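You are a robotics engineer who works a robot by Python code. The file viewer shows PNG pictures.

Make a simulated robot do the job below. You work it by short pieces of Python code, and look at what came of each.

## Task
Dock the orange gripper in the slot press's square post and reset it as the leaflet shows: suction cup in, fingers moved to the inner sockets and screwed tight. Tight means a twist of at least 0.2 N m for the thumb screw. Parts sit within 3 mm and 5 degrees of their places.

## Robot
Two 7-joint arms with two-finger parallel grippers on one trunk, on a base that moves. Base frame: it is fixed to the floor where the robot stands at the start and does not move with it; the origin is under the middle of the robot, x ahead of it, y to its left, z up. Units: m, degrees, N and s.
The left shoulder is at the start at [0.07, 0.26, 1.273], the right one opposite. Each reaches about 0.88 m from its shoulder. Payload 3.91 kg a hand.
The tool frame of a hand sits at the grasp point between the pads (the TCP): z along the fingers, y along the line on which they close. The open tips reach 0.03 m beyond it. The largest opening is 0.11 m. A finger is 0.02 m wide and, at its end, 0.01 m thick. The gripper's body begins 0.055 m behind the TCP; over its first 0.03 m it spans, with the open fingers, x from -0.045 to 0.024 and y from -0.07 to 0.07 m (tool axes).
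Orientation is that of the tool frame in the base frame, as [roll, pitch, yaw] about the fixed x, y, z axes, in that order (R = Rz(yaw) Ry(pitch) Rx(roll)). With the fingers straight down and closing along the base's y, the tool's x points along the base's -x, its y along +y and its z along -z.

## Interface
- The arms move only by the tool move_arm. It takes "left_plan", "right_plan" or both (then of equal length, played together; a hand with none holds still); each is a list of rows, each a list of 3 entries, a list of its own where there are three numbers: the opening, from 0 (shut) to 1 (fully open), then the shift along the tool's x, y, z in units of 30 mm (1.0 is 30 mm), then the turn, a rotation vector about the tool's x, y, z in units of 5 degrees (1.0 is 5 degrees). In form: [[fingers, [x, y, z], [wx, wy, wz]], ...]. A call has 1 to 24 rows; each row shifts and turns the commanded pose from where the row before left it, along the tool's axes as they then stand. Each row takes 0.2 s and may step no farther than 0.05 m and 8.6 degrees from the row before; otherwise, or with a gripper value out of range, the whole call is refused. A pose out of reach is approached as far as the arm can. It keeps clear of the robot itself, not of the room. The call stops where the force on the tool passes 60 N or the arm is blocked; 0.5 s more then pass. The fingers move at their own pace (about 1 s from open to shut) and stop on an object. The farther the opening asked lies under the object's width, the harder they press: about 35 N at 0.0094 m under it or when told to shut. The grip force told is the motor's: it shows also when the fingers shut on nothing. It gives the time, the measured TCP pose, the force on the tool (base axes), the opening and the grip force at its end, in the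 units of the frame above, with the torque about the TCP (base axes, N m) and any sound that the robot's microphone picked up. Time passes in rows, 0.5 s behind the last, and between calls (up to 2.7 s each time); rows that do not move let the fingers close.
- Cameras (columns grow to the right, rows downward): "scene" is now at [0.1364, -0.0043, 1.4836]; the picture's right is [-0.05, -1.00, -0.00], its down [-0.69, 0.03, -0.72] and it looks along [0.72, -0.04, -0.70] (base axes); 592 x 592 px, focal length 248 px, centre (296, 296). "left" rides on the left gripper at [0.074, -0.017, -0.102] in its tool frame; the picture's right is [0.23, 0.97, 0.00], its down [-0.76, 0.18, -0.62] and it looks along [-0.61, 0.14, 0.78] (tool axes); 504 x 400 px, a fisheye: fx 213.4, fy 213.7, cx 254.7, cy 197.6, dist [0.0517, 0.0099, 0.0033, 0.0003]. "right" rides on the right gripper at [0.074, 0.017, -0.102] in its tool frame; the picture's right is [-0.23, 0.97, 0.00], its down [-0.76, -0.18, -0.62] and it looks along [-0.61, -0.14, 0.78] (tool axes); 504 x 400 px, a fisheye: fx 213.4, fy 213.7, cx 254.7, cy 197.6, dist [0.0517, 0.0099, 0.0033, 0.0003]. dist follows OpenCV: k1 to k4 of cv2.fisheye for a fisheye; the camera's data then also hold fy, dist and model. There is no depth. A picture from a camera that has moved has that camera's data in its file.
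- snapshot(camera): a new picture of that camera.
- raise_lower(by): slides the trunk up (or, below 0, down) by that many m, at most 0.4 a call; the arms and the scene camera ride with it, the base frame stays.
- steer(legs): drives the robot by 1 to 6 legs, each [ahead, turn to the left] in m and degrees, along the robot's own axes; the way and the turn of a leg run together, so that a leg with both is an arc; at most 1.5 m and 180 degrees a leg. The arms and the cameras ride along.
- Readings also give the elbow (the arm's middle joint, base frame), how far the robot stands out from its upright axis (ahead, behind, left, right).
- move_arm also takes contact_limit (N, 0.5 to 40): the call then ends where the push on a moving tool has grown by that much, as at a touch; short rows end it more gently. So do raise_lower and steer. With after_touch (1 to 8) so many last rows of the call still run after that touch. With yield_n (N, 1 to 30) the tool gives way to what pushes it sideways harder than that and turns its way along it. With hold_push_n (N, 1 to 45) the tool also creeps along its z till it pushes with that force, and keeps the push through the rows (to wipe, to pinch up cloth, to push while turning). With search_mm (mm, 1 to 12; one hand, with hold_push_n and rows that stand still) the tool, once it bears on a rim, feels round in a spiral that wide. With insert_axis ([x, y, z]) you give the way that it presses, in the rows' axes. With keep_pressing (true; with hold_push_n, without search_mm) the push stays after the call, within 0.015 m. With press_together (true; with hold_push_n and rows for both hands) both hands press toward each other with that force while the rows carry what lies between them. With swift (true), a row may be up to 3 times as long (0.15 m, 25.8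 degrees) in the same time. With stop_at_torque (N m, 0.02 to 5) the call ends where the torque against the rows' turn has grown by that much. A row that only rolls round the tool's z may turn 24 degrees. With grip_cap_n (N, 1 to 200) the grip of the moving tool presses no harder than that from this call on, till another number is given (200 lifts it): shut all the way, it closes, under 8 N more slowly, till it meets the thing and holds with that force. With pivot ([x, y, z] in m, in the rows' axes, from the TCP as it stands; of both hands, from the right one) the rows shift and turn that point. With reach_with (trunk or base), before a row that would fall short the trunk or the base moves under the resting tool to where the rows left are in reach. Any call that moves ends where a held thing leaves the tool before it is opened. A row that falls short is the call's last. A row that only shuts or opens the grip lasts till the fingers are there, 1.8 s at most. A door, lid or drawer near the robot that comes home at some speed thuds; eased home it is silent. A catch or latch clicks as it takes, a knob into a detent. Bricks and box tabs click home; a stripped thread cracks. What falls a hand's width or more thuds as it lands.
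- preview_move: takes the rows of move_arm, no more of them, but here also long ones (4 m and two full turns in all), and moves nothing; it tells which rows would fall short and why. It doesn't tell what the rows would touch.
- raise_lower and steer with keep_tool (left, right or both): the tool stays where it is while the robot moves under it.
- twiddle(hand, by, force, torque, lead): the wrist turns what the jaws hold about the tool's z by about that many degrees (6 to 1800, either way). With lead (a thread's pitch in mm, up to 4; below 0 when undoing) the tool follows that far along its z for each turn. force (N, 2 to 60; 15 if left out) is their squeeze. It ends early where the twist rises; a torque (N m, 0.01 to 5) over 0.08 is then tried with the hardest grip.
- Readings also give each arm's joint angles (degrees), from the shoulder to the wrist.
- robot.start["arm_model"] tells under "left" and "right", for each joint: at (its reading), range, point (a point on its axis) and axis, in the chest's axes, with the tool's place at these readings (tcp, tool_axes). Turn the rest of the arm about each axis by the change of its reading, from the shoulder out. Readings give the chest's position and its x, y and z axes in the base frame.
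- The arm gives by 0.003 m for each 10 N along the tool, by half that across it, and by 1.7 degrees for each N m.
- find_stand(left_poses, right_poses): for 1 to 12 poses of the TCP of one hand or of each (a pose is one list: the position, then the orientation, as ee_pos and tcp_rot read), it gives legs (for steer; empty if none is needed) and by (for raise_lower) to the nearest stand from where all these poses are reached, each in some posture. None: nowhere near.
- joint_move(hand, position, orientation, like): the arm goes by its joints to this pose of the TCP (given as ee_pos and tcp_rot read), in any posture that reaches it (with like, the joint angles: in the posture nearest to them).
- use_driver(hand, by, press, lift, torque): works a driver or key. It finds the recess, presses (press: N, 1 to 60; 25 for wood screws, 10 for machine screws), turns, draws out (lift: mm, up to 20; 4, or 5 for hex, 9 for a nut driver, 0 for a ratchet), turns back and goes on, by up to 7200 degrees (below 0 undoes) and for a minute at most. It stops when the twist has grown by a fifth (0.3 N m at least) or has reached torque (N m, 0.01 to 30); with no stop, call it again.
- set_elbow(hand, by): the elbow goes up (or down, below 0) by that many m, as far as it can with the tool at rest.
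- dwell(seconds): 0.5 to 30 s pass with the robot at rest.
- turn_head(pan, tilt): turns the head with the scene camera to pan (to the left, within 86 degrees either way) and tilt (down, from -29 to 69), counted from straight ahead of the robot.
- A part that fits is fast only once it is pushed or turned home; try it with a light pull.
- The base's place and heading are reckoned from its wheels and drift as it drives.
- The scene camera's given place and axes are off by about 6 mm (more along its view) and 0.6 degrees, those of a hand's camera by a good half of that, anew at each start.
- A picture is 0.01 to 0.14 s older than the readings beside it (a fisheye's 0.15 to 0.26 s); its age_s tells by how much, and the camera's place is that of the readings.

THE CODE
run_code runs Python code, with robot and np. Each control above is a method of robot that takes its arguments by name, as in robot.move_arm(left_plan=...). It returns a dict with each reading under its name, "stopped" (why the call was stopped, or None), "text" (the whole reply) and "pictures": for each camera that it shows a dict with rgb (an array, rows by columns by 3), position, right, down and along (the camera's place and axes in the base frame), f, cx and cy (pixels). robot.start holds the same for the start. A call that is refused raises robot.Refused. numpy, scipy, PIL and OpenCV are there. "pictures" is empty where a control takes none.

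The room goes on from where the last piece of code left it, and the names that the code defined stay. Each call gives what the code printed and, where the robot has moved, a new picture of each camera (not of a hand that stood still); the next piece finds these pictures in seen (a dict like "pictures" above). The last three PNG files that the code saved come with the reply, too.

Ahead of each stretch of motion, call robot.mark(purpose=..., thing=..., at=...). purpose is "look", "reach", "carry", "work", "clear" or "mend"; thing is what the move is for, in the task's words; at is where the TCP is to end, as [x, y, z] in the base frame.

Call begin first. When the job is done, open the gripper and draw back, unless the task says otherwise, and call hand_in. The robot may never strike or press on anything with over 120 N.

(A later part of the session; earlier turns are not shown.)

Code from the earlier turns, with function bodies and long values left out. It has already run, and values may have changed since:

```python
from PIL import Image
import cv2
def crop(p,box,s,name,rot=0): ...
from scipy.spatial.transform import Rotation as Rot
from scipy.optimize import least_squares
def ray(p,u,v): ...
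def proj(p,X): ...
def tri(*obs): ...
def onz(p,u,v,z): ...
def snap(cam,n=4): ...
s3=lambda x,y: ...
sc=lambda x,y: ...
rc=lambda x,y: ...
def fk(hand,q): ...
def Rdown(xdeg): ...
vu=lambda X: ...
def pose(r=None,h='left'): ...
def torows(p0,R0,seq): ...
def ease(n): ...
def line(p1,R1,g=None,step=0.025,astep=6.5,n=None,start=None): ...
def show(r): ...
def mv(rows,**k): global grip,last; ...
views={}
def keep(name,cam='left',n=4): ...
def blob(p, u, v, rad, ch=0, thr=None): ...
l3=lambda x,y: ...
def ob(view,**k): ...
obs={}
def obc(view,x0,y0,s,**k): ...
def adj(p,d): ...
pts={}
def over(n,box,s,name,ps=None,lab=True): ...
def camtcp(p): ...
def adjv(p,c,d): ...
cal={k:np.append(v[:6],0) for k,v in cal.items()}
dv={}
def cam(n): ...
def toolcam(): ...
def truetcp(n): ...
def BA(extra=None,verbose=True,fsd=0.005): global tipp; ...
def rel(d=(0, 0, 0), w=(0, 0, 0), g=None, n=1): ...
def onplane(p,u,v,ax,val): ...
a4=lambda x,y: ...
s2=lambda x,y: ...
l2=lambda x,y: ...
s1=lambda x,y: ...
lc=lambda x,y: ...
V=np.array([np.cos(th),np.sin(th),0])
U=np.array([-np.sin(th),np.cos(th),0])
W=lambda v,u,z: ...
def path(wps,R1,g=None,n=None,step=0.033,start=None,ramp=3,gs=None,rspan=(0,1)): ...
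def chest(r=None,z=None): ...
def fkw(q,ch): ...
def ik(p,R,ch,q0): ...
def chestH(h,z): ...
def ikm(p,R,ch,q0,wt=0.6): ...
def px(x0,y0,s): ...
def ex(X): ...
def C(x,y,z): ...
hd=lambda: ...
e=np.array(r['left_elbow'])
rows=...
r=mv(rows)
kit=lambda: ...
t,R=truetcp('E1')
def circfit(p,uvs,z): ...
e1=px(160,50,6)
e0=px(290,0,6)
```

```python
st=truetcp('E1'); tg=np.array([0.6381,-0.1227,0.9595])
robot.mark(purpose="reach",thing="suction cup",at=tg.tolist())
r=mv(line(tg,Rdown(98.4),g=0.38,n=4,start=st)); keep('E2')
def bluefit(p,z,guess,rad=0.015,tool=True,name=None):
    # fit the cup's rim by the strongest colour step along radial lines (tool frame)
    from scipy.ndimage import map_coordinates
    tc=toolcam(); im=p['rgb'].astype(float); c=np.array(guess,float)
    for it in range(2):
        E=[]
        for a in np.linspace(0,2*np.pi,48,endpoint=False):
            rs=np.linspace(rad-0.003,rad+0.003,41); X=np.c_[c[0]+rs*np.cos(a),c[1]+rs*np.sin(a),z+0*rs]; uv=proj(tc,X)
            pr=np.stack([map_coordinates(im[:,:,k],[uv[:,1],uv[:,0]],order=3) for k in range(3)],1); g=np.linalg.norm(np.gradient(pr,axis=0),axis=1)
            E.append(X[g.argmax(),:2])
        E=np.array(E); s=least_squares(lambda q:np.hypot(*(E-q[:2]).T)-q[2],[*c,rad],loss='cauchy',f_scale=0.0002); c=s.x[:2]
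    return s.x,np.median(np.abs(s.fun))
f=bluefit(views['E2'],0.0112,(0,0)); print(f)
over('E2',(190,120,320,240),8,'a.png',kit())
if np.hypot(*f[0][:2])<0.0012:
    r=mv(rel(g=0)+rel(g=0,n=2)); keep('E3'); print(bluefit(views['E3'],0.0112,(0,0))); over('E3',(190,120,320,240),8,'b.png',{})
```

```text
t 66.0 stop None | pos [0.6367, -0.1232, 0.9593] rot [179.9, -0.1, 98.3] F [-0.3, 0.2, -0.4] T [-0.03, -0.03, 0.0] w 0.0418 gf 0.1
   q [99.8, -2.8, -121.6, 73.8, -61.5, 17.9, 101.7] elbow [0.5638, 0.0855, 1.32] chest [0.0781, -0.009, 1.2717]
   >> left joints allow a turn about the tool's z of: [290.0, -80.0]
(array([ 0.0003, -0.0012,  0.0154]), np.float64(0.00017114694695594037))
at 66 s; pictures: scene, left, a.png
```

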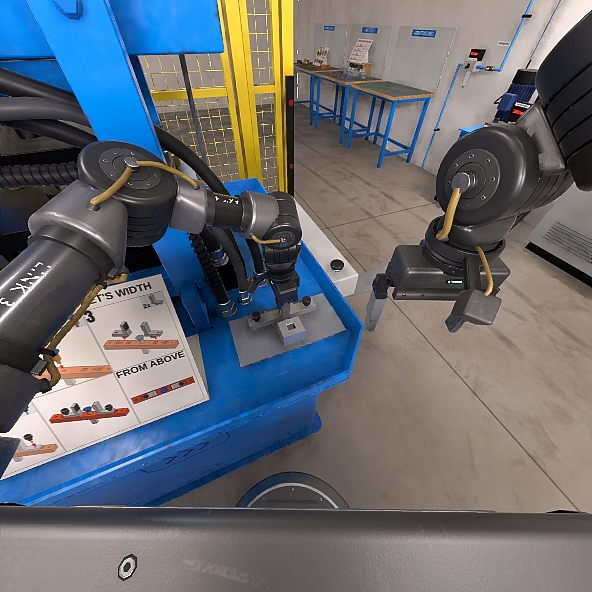

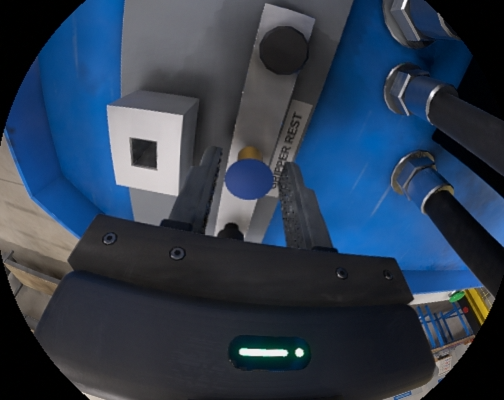

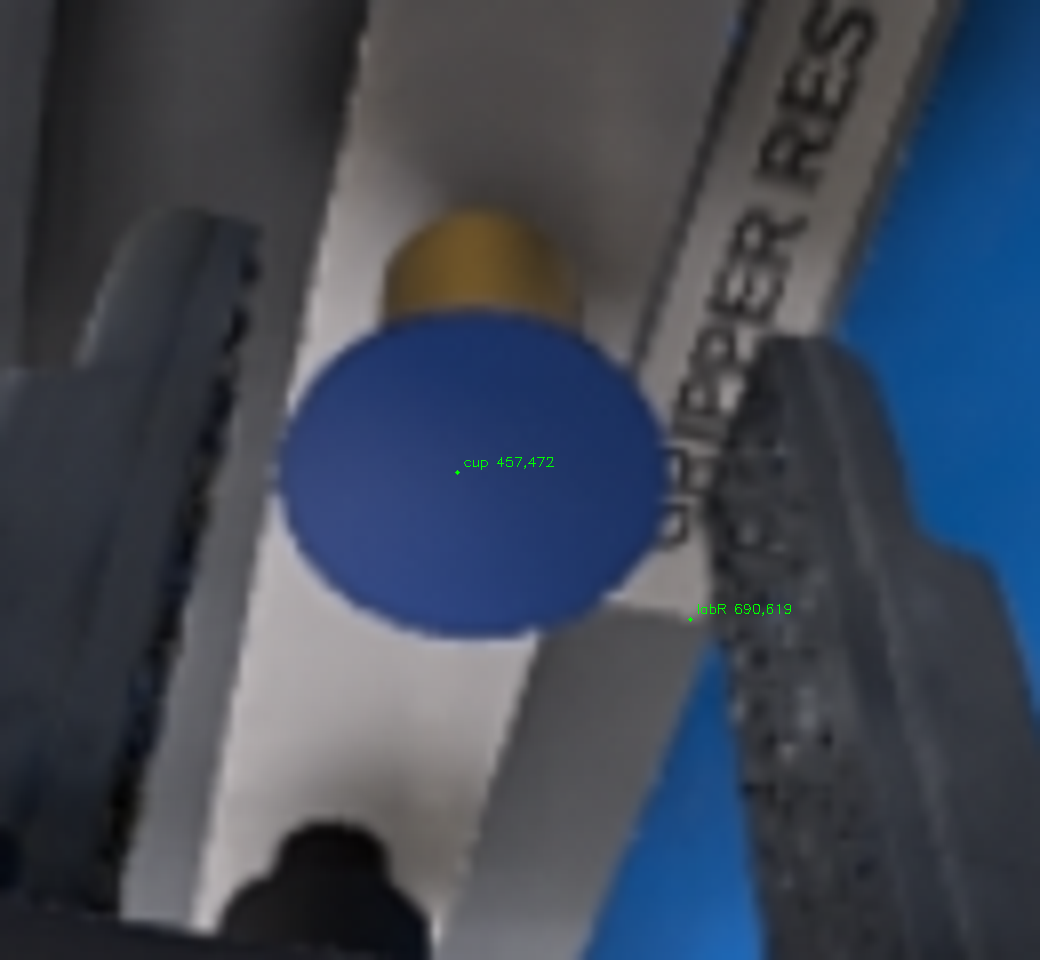

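```python
r=mv(rel((0.0002,-0.0010,0))+rel(g=0)+rel(g=0,n=2)); keep('E3'); print(bluefit(views['E3'],0.0112,(0,0))); over('E3',(190,120,320,240),8,'a.png',{})
if 0.025<r['left_width']<0.033:
    robot.mark(purpose="carry",thing="suction cup",at=[0.4434,0.698,1.078])
    r=mv(rel((0,0,-0.006),n=2)+rel()); keep('E4'); print(bluefit(views['E4'],0.0112,(0,0))); over('E4',(190,120,320,240),8,'b.png',{})
```

```text
t 67.3 stop None | pos [0.6376, -0.1226, 0.9593] rot [-179.9, 0.3, 98.3] F [0.6, -0.3, 0.3] T [0.0, -0.01, 0.0] w 0.0284 gf 34.7
   q [99.7, -2.3, -121.3, 74.5, -61.2, 17.5, 101.9] elbow [0.5622, 0.0899, 1.3195] chest [0.078, -0.009, 1.2717]
   >> left joints allow a turn about the tool's z of: [290.0, -80.0]
(array([-0.0004,  0.0002,  0.0153]), np.float64(0.00016450250029149266))
t 68.0 stop None | pos [0.6355, -0.1239, 0.9638] rot [179.9, 0.4, 98.4] F [0.8, 0.6, -1.2] T [0.01, -0.03, -0.03] w 0.0284 gf 35.0
   q [100.2, -2.2, -120.9, 75.0, -61.6, 17.6, 102.2] elbow [0.5617, 0.0887, 1.3247] chest [0.0781, -0.009, 1.2717]
   >> left joints allow a turn about the tool's z of: [290.0, -80.0]
(array([-0.0004,  0.0002,  0.0153]), np.float64(0.00016208058583081983))
at 68 s; pictures: scene, left, a.png, b.png
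```

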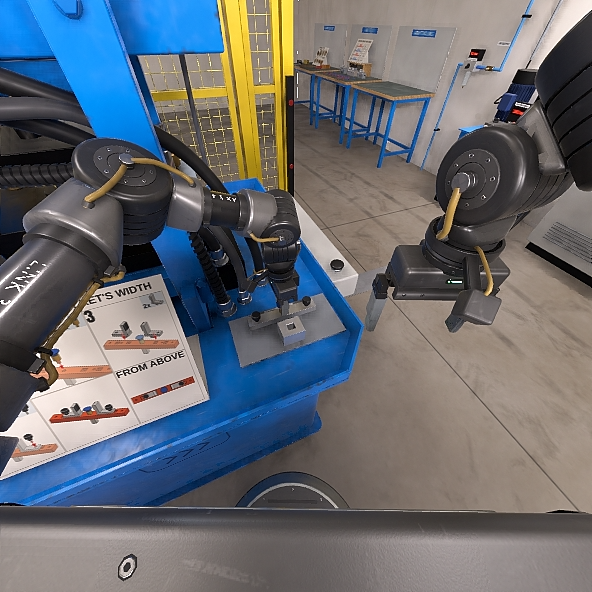

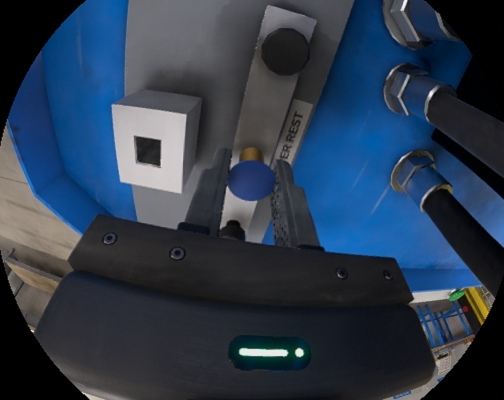

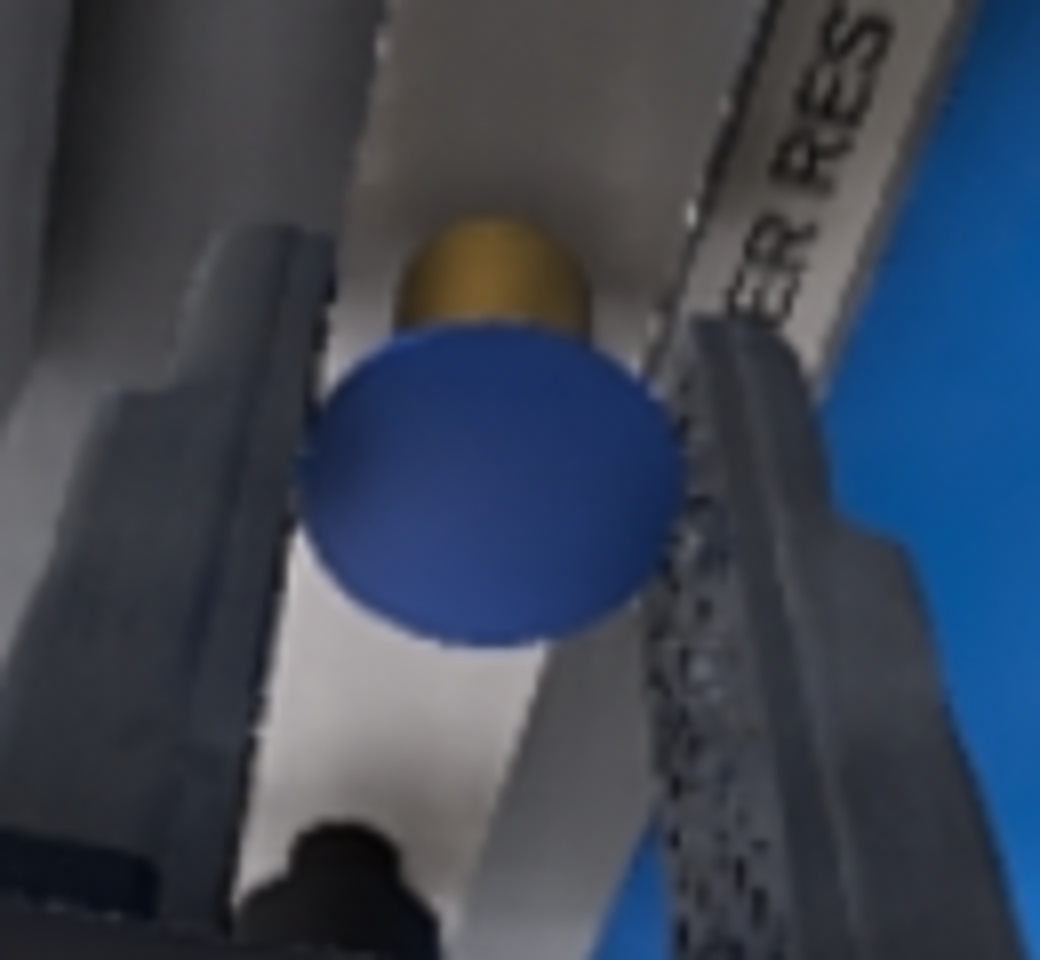

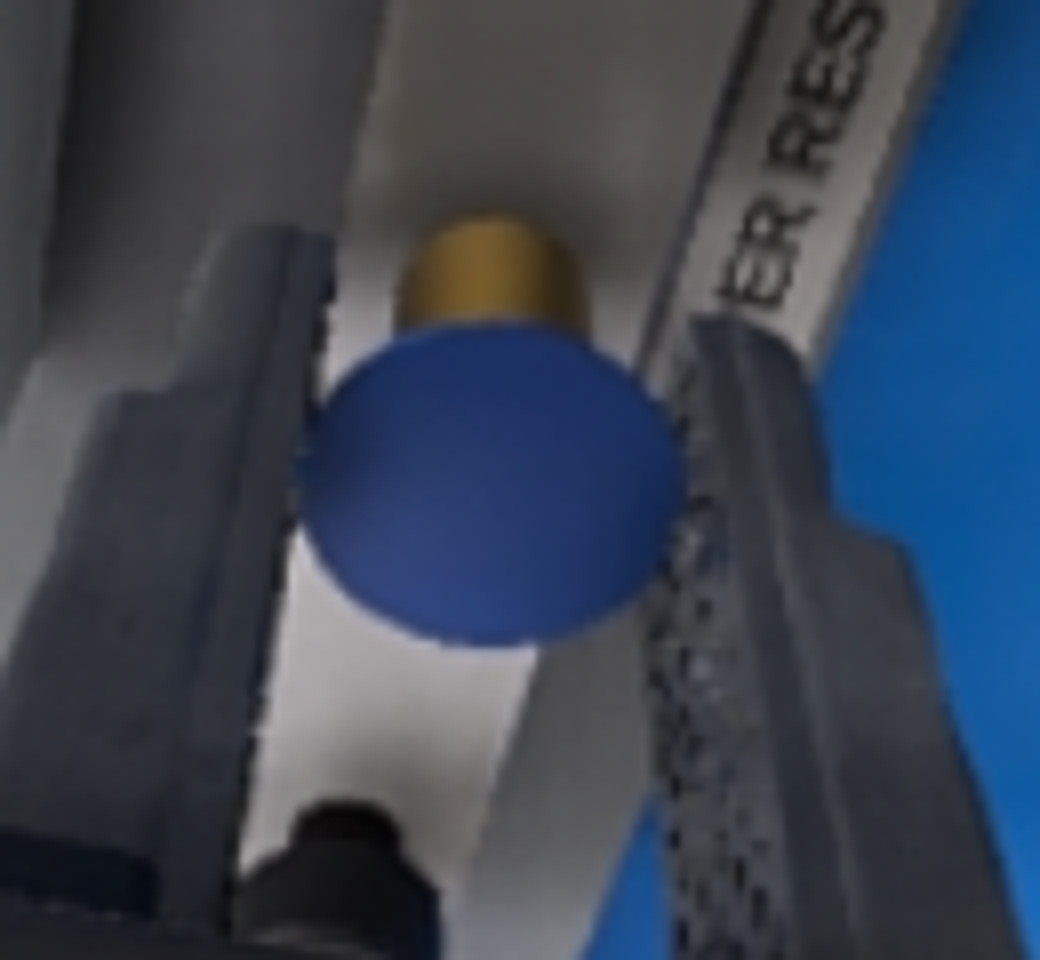

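```python
r=mv(rel((0,0,-0.016),n=2))
v0=vu(pose()[0])
rows=path([W(v0[0]-0.002,v0[1],1.005),W(0.57,-0.205,1.04),C(0.375,0.005,1.045)],Rdown(66),step=0.032)
pv=robot.preview_move(left_plan=rows)['text']; print(pv)
if pv.startswith('every') and r['stopped'] is None:
    r=mv(rows); e=np.array(r['left_elbow']); print('elbow',vu(e),np.hypot(e[0]-0.078,e[1]+0.01))
    keep('F0'); keep('RF0','right'); keep('SF0','scene'); print(bluefit(views['F0'],0.0112,(0,0)))
    if e[2]<1.43 and np.hypot(e[0]-0.078,e[1]+0.01)<0.495 and r['stopped'] is None:
        last=robot.steer(legs=[[0,38.5]]); show(last); keep('F1'); keep('SF1','scene'); print(bluefit(views['F1'],0.0112,(0,0)),hd())
        over('SF1',(20,220,170,340),8,'a.png',{k:pts[k] for k in('pNL','pNR','bNL','bNR')})
    over('RF0',(330,50,450,160),8,'b.png',{})
```

```text
t 68.8 stop None | pos [0.6353, -0.1231, 0.9807] rot [-179.9, 0.3, 98.4] F [0.0, -0.5, -0.3] T [-0.01, 0.02, -0.01] w 0.0284 gf 34.8
   q [102.1, -2.1, -121.1, 75.8, -61.6, 19.2, 102.8] elbow [0.5607, 0.0885, 1.3325] chest [0.0779, -0.0085, 1.2731]
   >> left joints allow a turn about the tool's z of: [290.0, -80.0]
len 0.234 rows 10 max step 0.0334
every row is in reach
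t 71.3 stop None | pos [0.4418, -0.1013, 1.0447] rot [179.7, -0.3, 66.2] F [-0.3, -0.5, 0.0] T [0.0, -0.06, 0.01] w 0.0284 gf 35.0
   q [113.2, -2.4, -108.6, 119.1, -62.3, 11.1, 111.4] elbow [0.5389, 0.0901, 1.4125] chest [0.0771, -0.0084, 1.2724]
   >> left joints allow a turn about the tool's z of: [290.0, -60.0]
elbow [0.5463 0.0104 1.4125] 0.4716448027912531
(array([-0.0004,  0.0003,  0.0154]), np.float64(0.0003144872841068661))
t 73.9 stop None | pos [0.4206, 0.1414, 1.0437] rot [179.7, -0.2, 103.9] F [0.3, -0.6, -0.8] T [0.02, -0.04, 0.01] w 0.0284 gf 35.0
   q [113.1, -2.4, -108.6, 119.1, -62.4, 10.9, 111.5] elbow [0.3823, 0.3513, 1.4123] chest [0.0783, -0.0083, 1.2712]
(array([-0.0004, -0.0001,  0.0154]), np.float64(0.00018998083467493179)) 22.74944233293053
at 74 s; pictures: scene, right, left, a.png, b.png
```

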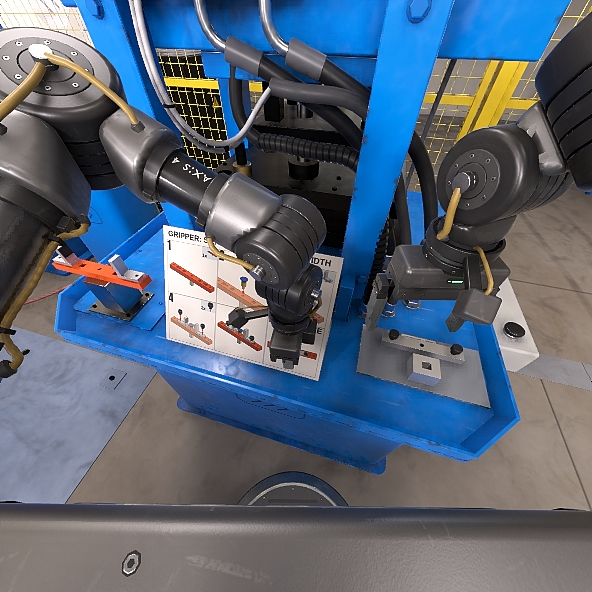

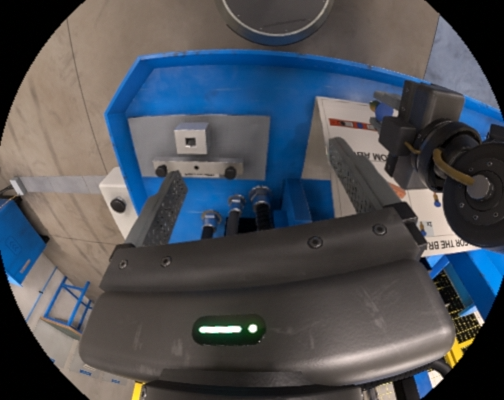

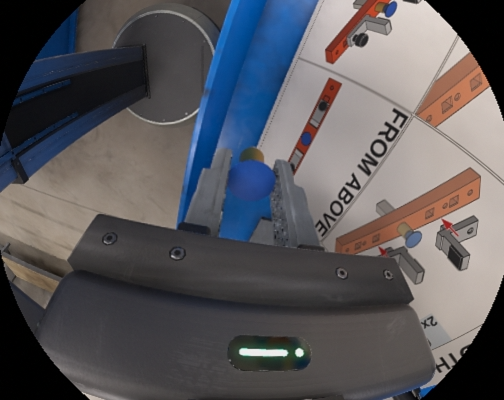

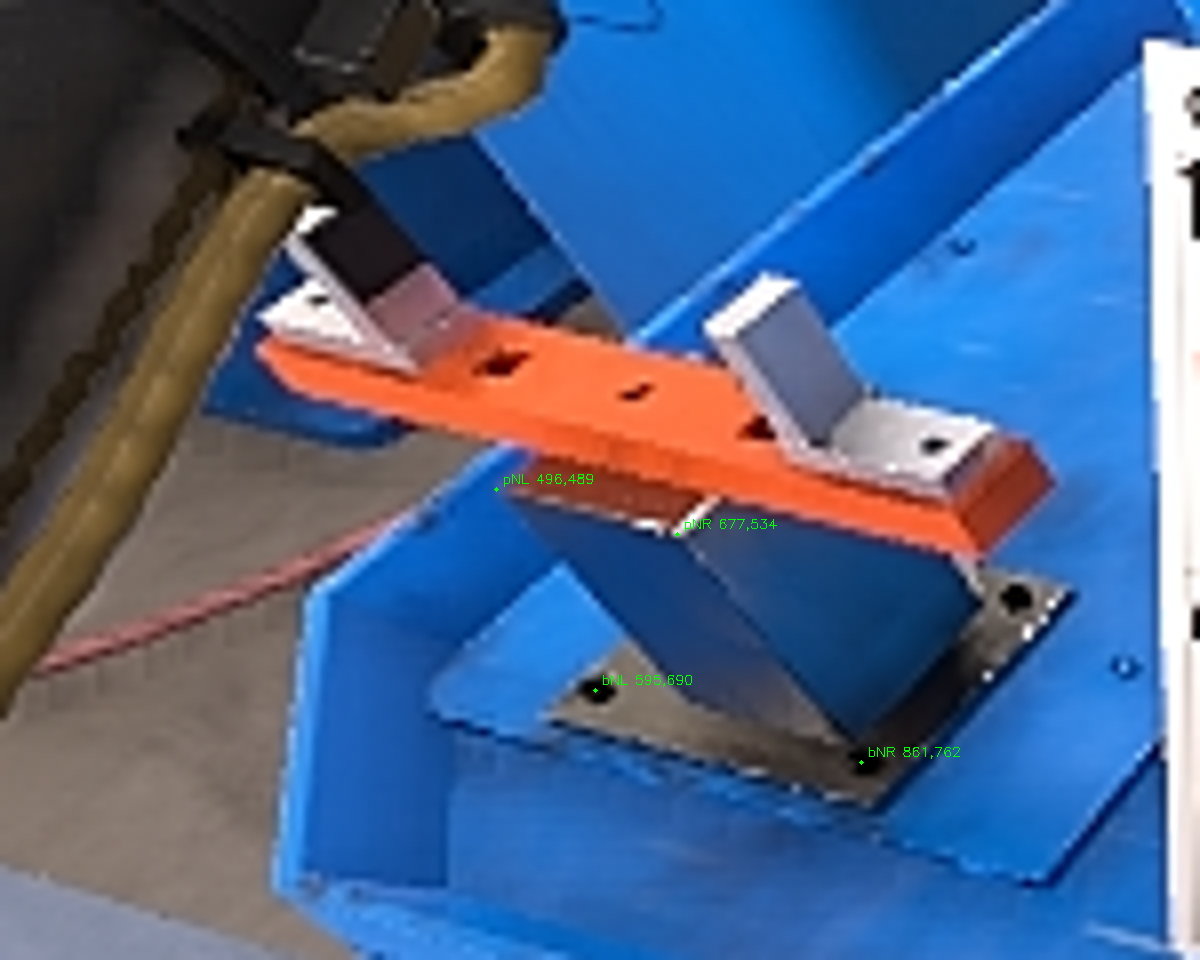

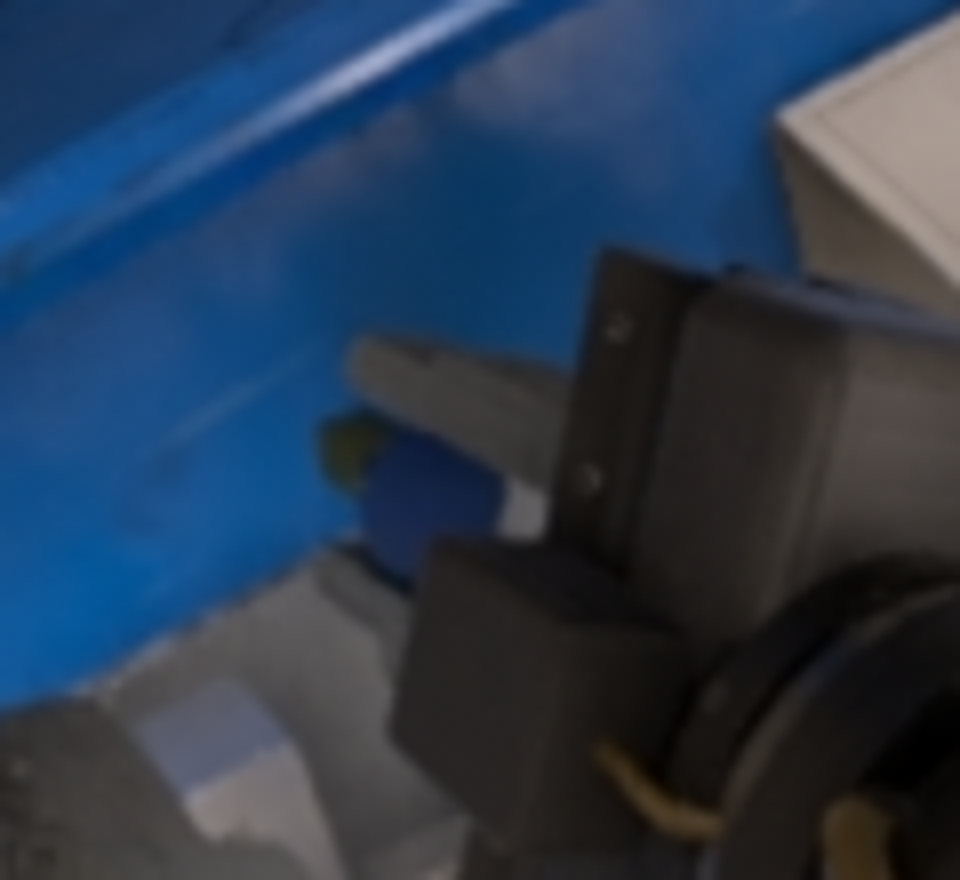

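```python
pc=pts['p']+np.array([0,0,0.02]); vc=vu(pc); print(vc)
rows=path([W(0.415,0.42,1.112),W(0.46,0.595,1.12),W(vc[0],vc[1],1.113)],Rdown(97.2),step=0.035)
pv=robot.preview_move(left_plan=rows)['text']; print(pv)
if pv.startswith('every'):
    r=mv(rows); keep('F2'); keep('SF2','scene'); print(bluefit(views['F2'],0.0112,(0,0)))
    post=lambda:{k:pts[k] for k in('pNL','pNR','pFL','pFR','bNL','tab','sc1','Pc','PiL','PiR') if k in pts}
    over('F2',(170,30,370,220),6,'a.png',post()); over('SF2',(20,220,170,340),8,'b.png',{})
```

```text
[0.5407 0.6258 1.0391]
len 0.622 rows 20 max step 0.0366
every row is in reach
t 78.5 stop None | pos [0.4451, 0.6981, 1.1143] rot [179.9, -0.4, 97.2] F [1.1, -0.6, -1.0] T [-0.01, 0.0, 0.03] w 0.0284 gf 35.0
   q [116.4, 35.7, -138.0, 54.0, -76.6, 35.2, -2.0] elbow [0.2371, 0.5611, 1.3936] chest [0.0783, -0.0088, 1.2712]
   >> left joints allow a turn about the tool's z of: [170.0, -180.0]
(array([-0.0004,  0.0001,  0.0153]), np.float64(0.00016495250086777727))
at 78 s; pictures: scene, left, a.png, b.png
```

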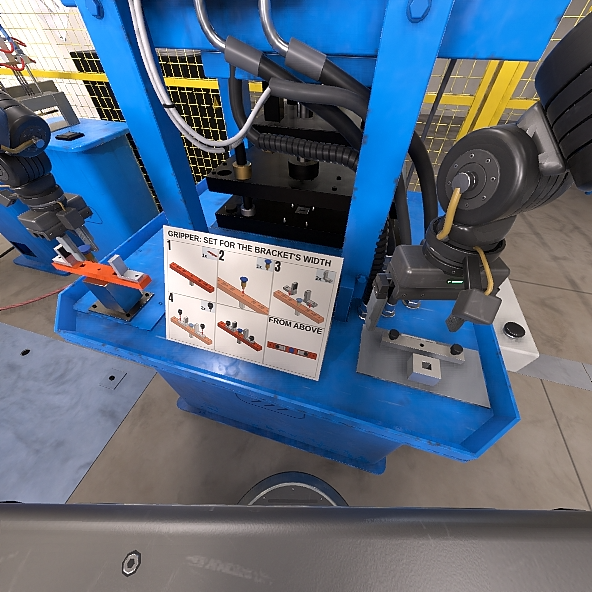

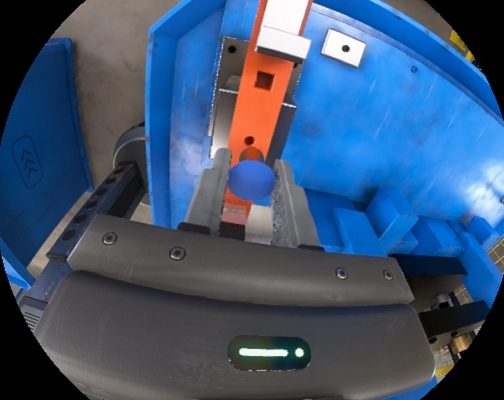

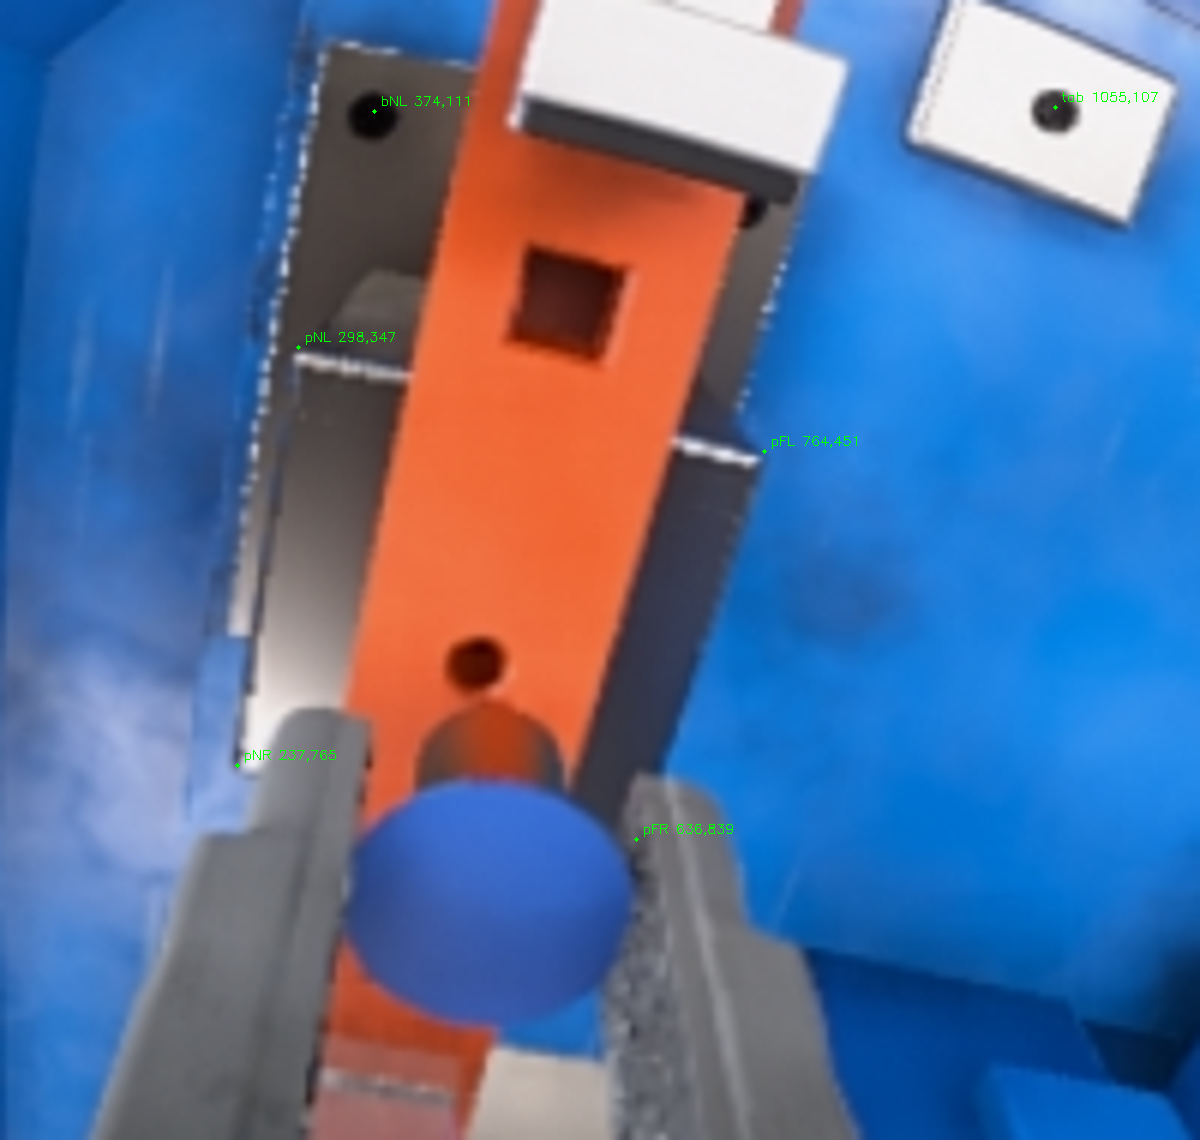

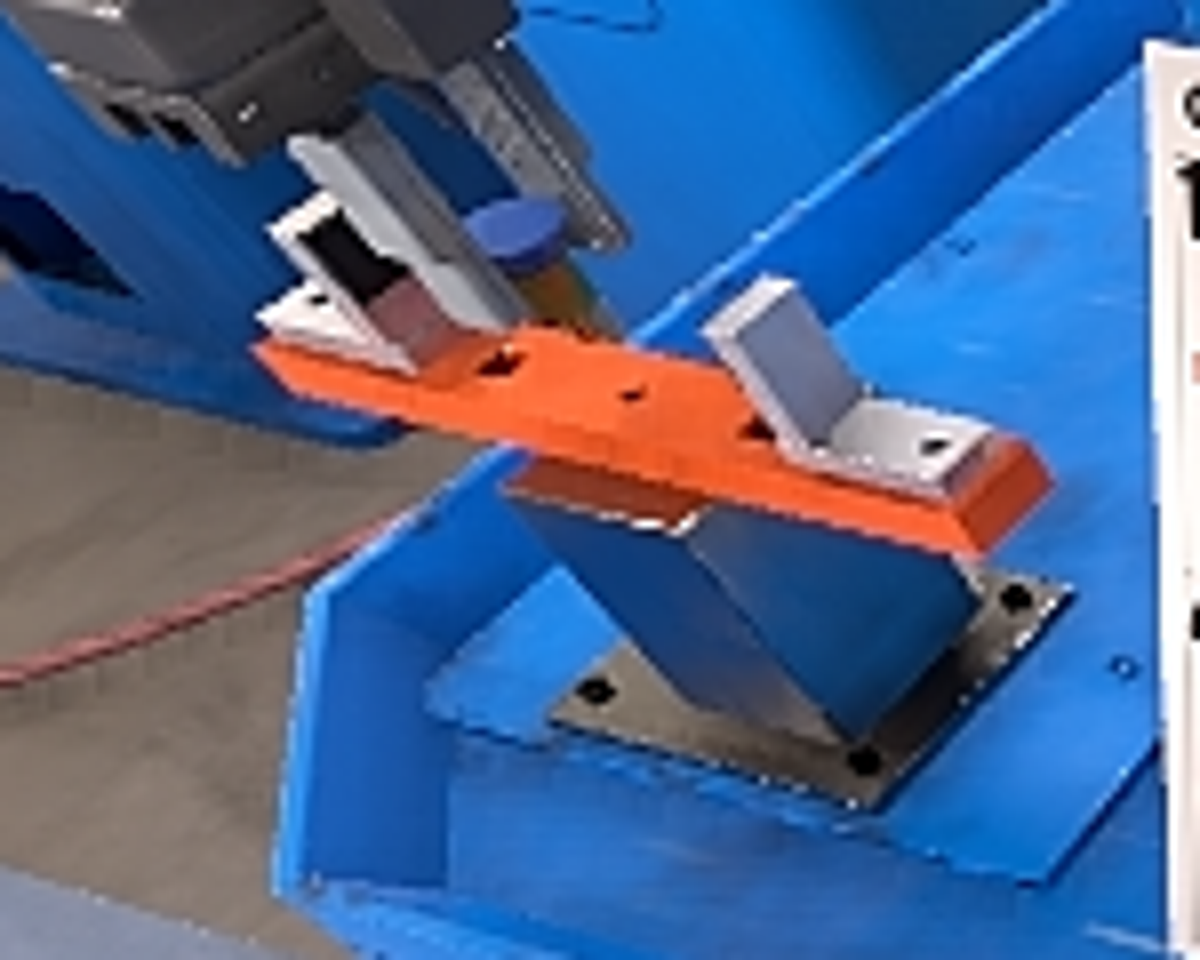

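```python
obc('F2',170,30,6,pNL=(292,354),pFL=(762,457),pNR=(238,771),bNL=(373,116),tab=(1054,111),Pc=(478,666),PiL=(569,307))
ob('F2',sc1=blob(views['F2'],414,70,6,ch=2))
obc('D1',170,0,5,Pc=(469,730),PiL=(556,423),PiR=(399,970))
def ex(X):
    return np.r_[(X['pNL']+X['pFR']-2*X['p'])/0.0002,(X['pNR']+X['pFL']-2*X['p'])/0.0002,[(X[k][2]-X['p'][2])/0.0001 for k in('pNL','pNR')],(np.linalg.norm(X['pNL']-X['pFL'])-np.linalg.norm(X['pFR']-X['pFL']))/0.0002,[(X[k][2]-X['p'][2]-0.02)/0.0002 for k in('Pc','PiL','PiR') if k in X]]
BA(ex,verbose=['p','Pc','PiL'])
t,R=truetcp('F2'); print(t,Rot.from_matrix(R).as_euler('xyz',degrees=True),R.T@(pts['Pc']-t))
print(bluefit(views['F2'],0.0112,(0,0)))
tc=toolcam(); e3=px(190,120,8)
X=np.array([onplane(tc,*e3(*q),2,0.0395) for q in [(398,290),(420,243),(490,214),(560,240),(588,295)]]); print(X)
s=least_squares(lambda c:np.hypot(*(X[:,:2]-c[:2]).T)-c[2],[0,0,0.01]); print(s.x,s.fun)
```

```text
cost 201.90884531981598 242 tip [-0.2458  0.7271 -0.8504]
left [ 2.7 -1.6  3.8 -5.8  3.5  1.6 -0.5] [0.3 1.1 1.6 1.9 1.9 1.8 2.6]
scene [  7.4   1.5  -4.9  -1.6  -2.  -12.3   3.1] [2.  2.2 4.3 3.1 3.  1.8 7.2]
  res A1 rkRn [-0.2 -1.4]
  res A1 sR [ 0.3 -0.9]
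Pc [0.4433 0.6981 1.0392] [0.4 0.6 1.9]
PiL [0.4368 0.7505 1.0392] [0.5 0.5 1.9]
p [0.4435 0.698  1.0192] [0.4 0.5 1.9]
[0.4448 0.6993 1.1145] [179.9286  -0.3231  97.1932] [-0.0014 -0.0018  0.0753]
(array([-0.0004,  0.    ,  0.0153]), np.float64(0.00017424958790298543))
[[ 0.0007 -0.009   0.0395]
 [ 0.0058 -0.008   0.0395]
 [ 0.0099 -0.0025  0.0395]
 [ 0.0088  0.0041  0.0395]
 [ 0.004   0.0079  0.0395]]
[ 0.0015 -0.0004  0.0086] [-0.      0.      0.     -0.0001  0.    ]
at 78 s; pictures: none, as the robot has not moved
```

```python
def circ(c,r,n=60): 
    a=np.linspace(0,2*np.pi,n); return np.c_[c[0]+r*np.cos(a),c[1]+r*np.sin(a),c[2]+0*a]
def tile(p,rgb,ctr,curves,half=25,s=12):
    u,v=proj(p,ctr); box=(int(u-half),int(v-half),int(u-half)+2*half,int(v-half)+2*half)
    im=Image.fromarray(rgb).crop(box); im=np.array(im.resize((2*half*s,2*half*s),Image.BICUBIC))
    for cv_ in curves:
        for q in proj(p,cv_): cv2.circle(im,(int(round((q[0]+.5-box[0])*s)),int(round((q[1]+.5-box[1])*s))),1,(0,255,0),-1)
    return im
cx_,cy_=0.6381,-0.1227
cs=[circ((cx_,cy_,0.920),0.009),circ((cx_,cy_,0.950),0.015),circ((cx_,cy_,0.947),0.015)]
ims=[tile(cam(n),views[n]['rgb'],[cx_,cy_,0.94],cs,30,10) for n in('E0','A3','A2')]
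cs=[circ((-0.0002,0,0.0395),0.009),circ((-0.0004,0,0.0095),0.015),circ((-0.0004,0,0.0125),0.015)]
ims.append(tile(tc,views['E3']['rgb'],[0,0,0.02],cs,30,10))
Image.fromarray(np.vstack([np.hstack(ims[:2]),np.hstack(ims[2:])])).save('a.png')
```

```text
at 78 s; pictures: a.png
```

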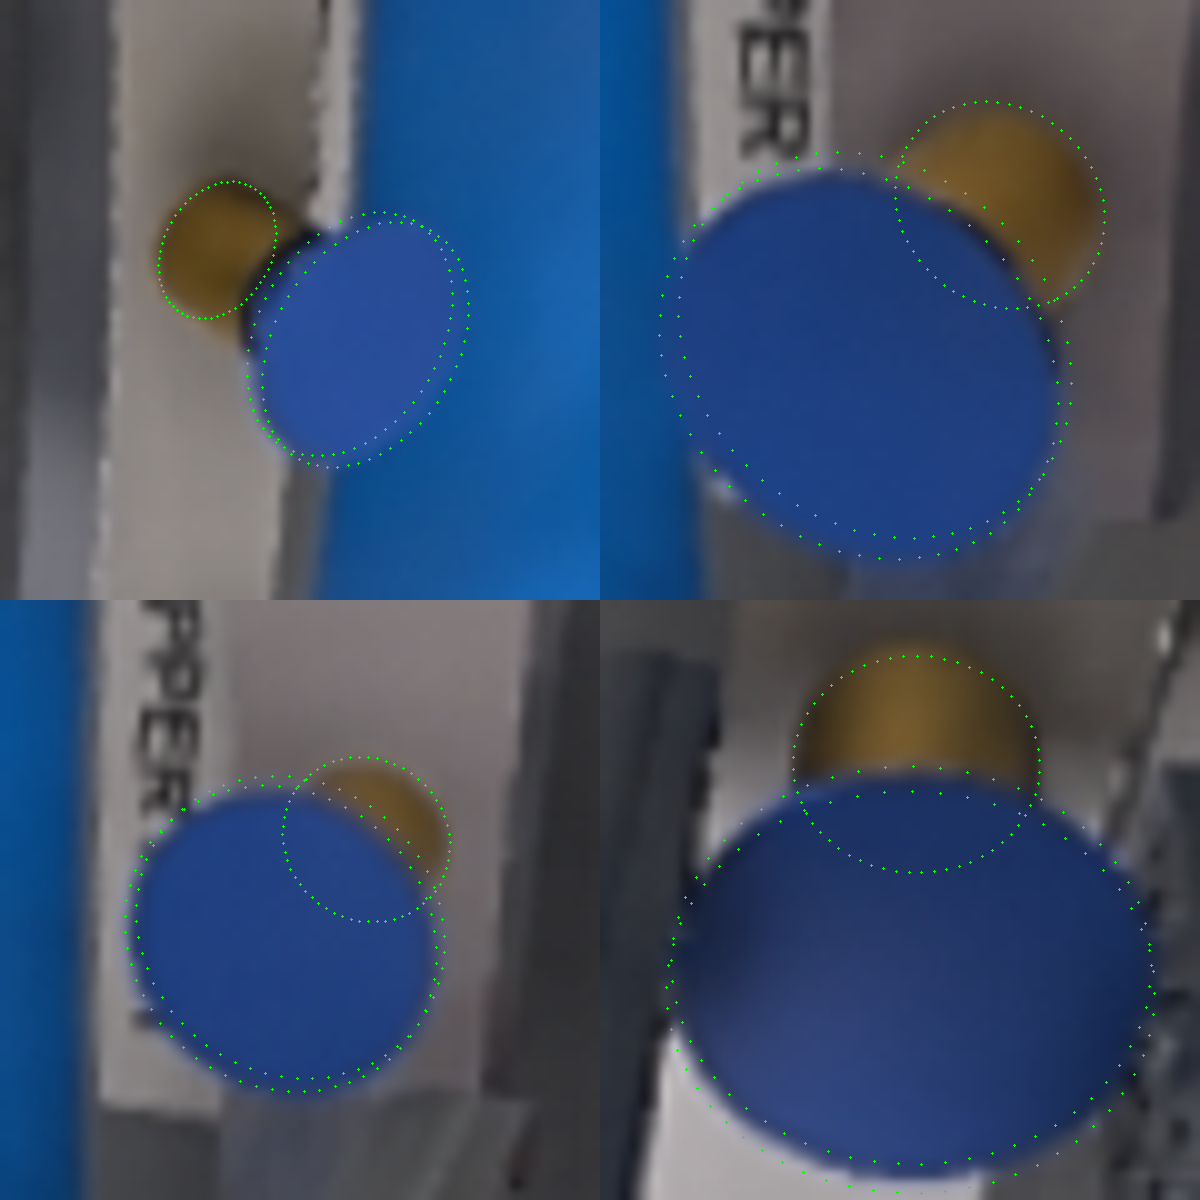

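```python
from scipy.ndimage import map_coordinates
def patch(n,X,half,res=0.00025):
    g=np.arange(-half,half+res/2,res); a,b=np.meshgrid(g,g); Q=X+a[...,None]*V+b[...,None]*U
    uv=proj(cam(n),Q.reshape(-1,3)).reshape(*a.shape,2).astype(np.float32)
    return cv2.remap(views[n]['rgb'].astype(np.float32),uv[...,0],uv[...,1],cv2.INTER_CUBIC)
def track(n,ref,names,srch=0.005,add=True):
    out={}
    for k in names:
        half={'bNL':0.011,'tab':0.010,'sc1':0.012,'Pc':0.007,'PiL':0.011,'PiR':0.011}.get(k,0.006)
        X=onz(cam(ref),*obs[ref,k],pts[k][2]) if (ref,k) in obs else pts[k]
        a=patch(ref,X,half); b=patch(n,X,half+srch); m=cv2.matchTemplate(b,a,cv2.TM_CCOEFF_NORMED); iy,ix=np.unravel_index(m.argmax(),m.shape)
        if 0<iy<m.shape[0]-1 and 0<ix<m.shape[1]-1:
            sx=0.5*(m[iy,ix-1]-m[iy,ix+1])/(m[iy,ix-1]-2*m[iy,ix]+m[iy,ix+1]); sy=0.5*(m[iy-1,ix]-m[iy+1,ix])/(m[iy-1,ix]-2*m[iy,ix]+m[iy+1,ix])
            d=(np.array([ix+sx,iy+sy])-(m.shape[0]-1)/2)*0.00025; out[k]=((d*1000).round(1).tolist(),round(float(m.max()),2))
            if add and m.max()>0.8: obs[n,k]=proj(cam(n),X+d[0]*V+d[1]*U)
    print(out)
def PnP(n,sd=0.0015):
    ks=[k for v,k in obs if v==n and k in pts]; X=np.array([pts[k] for k in ks]); uv=np.array([obs[n,k] for k in ks]); p=views[n]
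    s=least_squares(lambda d:np.r_[(proj(adjv(p,cal[p['cam']],d),X)-uv).ravel()/0.35,d/np.array([sd,sd,0.0008,.002,.002,.005])],np.zeros(6),x_scale=0.001)
    dv[n]=s.x; t,R=truetcp(n); print('pnp',n,'maxres',(np.abs(s.fun[:-6]).max()*0.35).round(2),t,Rot.from_matrix(R).as_euler('xyz',degrees=True).round(2),(s.x*1000).round(1)); return t,R
t,R=truetcp('F2'); tip=t+R@np.array([0.0007,-0.0002,0.051]); d=pts['Pc']+[0,0,0.005]-tip; print(d)
r=mv(rel(R.T@d*[1,1,0.5],n=1)+rel(R.T@d*[0,0,0.5],n=2)); keep('F3'); keep('SF3','scene')
track('F3','F2',['pNL','pFL','bNL','tab','sc1','PiL']); t,R=PnP('F3'); tip=t+R@np.array([0.0007,-0.0002,0.051]); print(R.T@(pts['Pc']-tip))
over('F3',(170,30,370,220),6,'a.png',post()); over('SF3',(60,235,130,295),16,'b.png',{'Pc':pts['Pc'],'tip':tip},False)
```

```text
[-0.0013 -0.0022 -0.0193]
t 79.6 stop None | pos [0.4428, 0.6964, 1.0953] rot [179.9, -0.4, 97.2] F [0.0, -0.1, 0.5] T [-0.03, -0.02, -0.01] w 0.0284 gf 35.2
   q [114.7, 37.1, -136.2, 56.3, -75.0, 32.7, 0.0] elbow [0.2328, 0.569, 1.3848] chest [0.0784, -0.0087, 1.2712]
   >> left joints allow a turn about the tool's z of: [170.0, -170.0]
{'pNL': ([-0.2, -0.9], 0.93), 'pFL': ([-0.9, -1.1], 0.97), 'bNL': ([-0.7, -1.2], 0.99), 'tab': ([-1.0, -1.8], 0.99), 'sc1': ([-1.3, -2.1], 0.95), 'PiL': ([-0.7, -1.2], 0.99)}
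pnp F3 maxres 0.17 [0.4437 0.6975 1.0949] [179.96  -0.41  97.24] [ 0.6  1.3  0.4  1.  -0.4  3. ]
[-0.0004 -0.0001  0.0047]
at 80 s; pictures: scene, left, a.png, b.png
```

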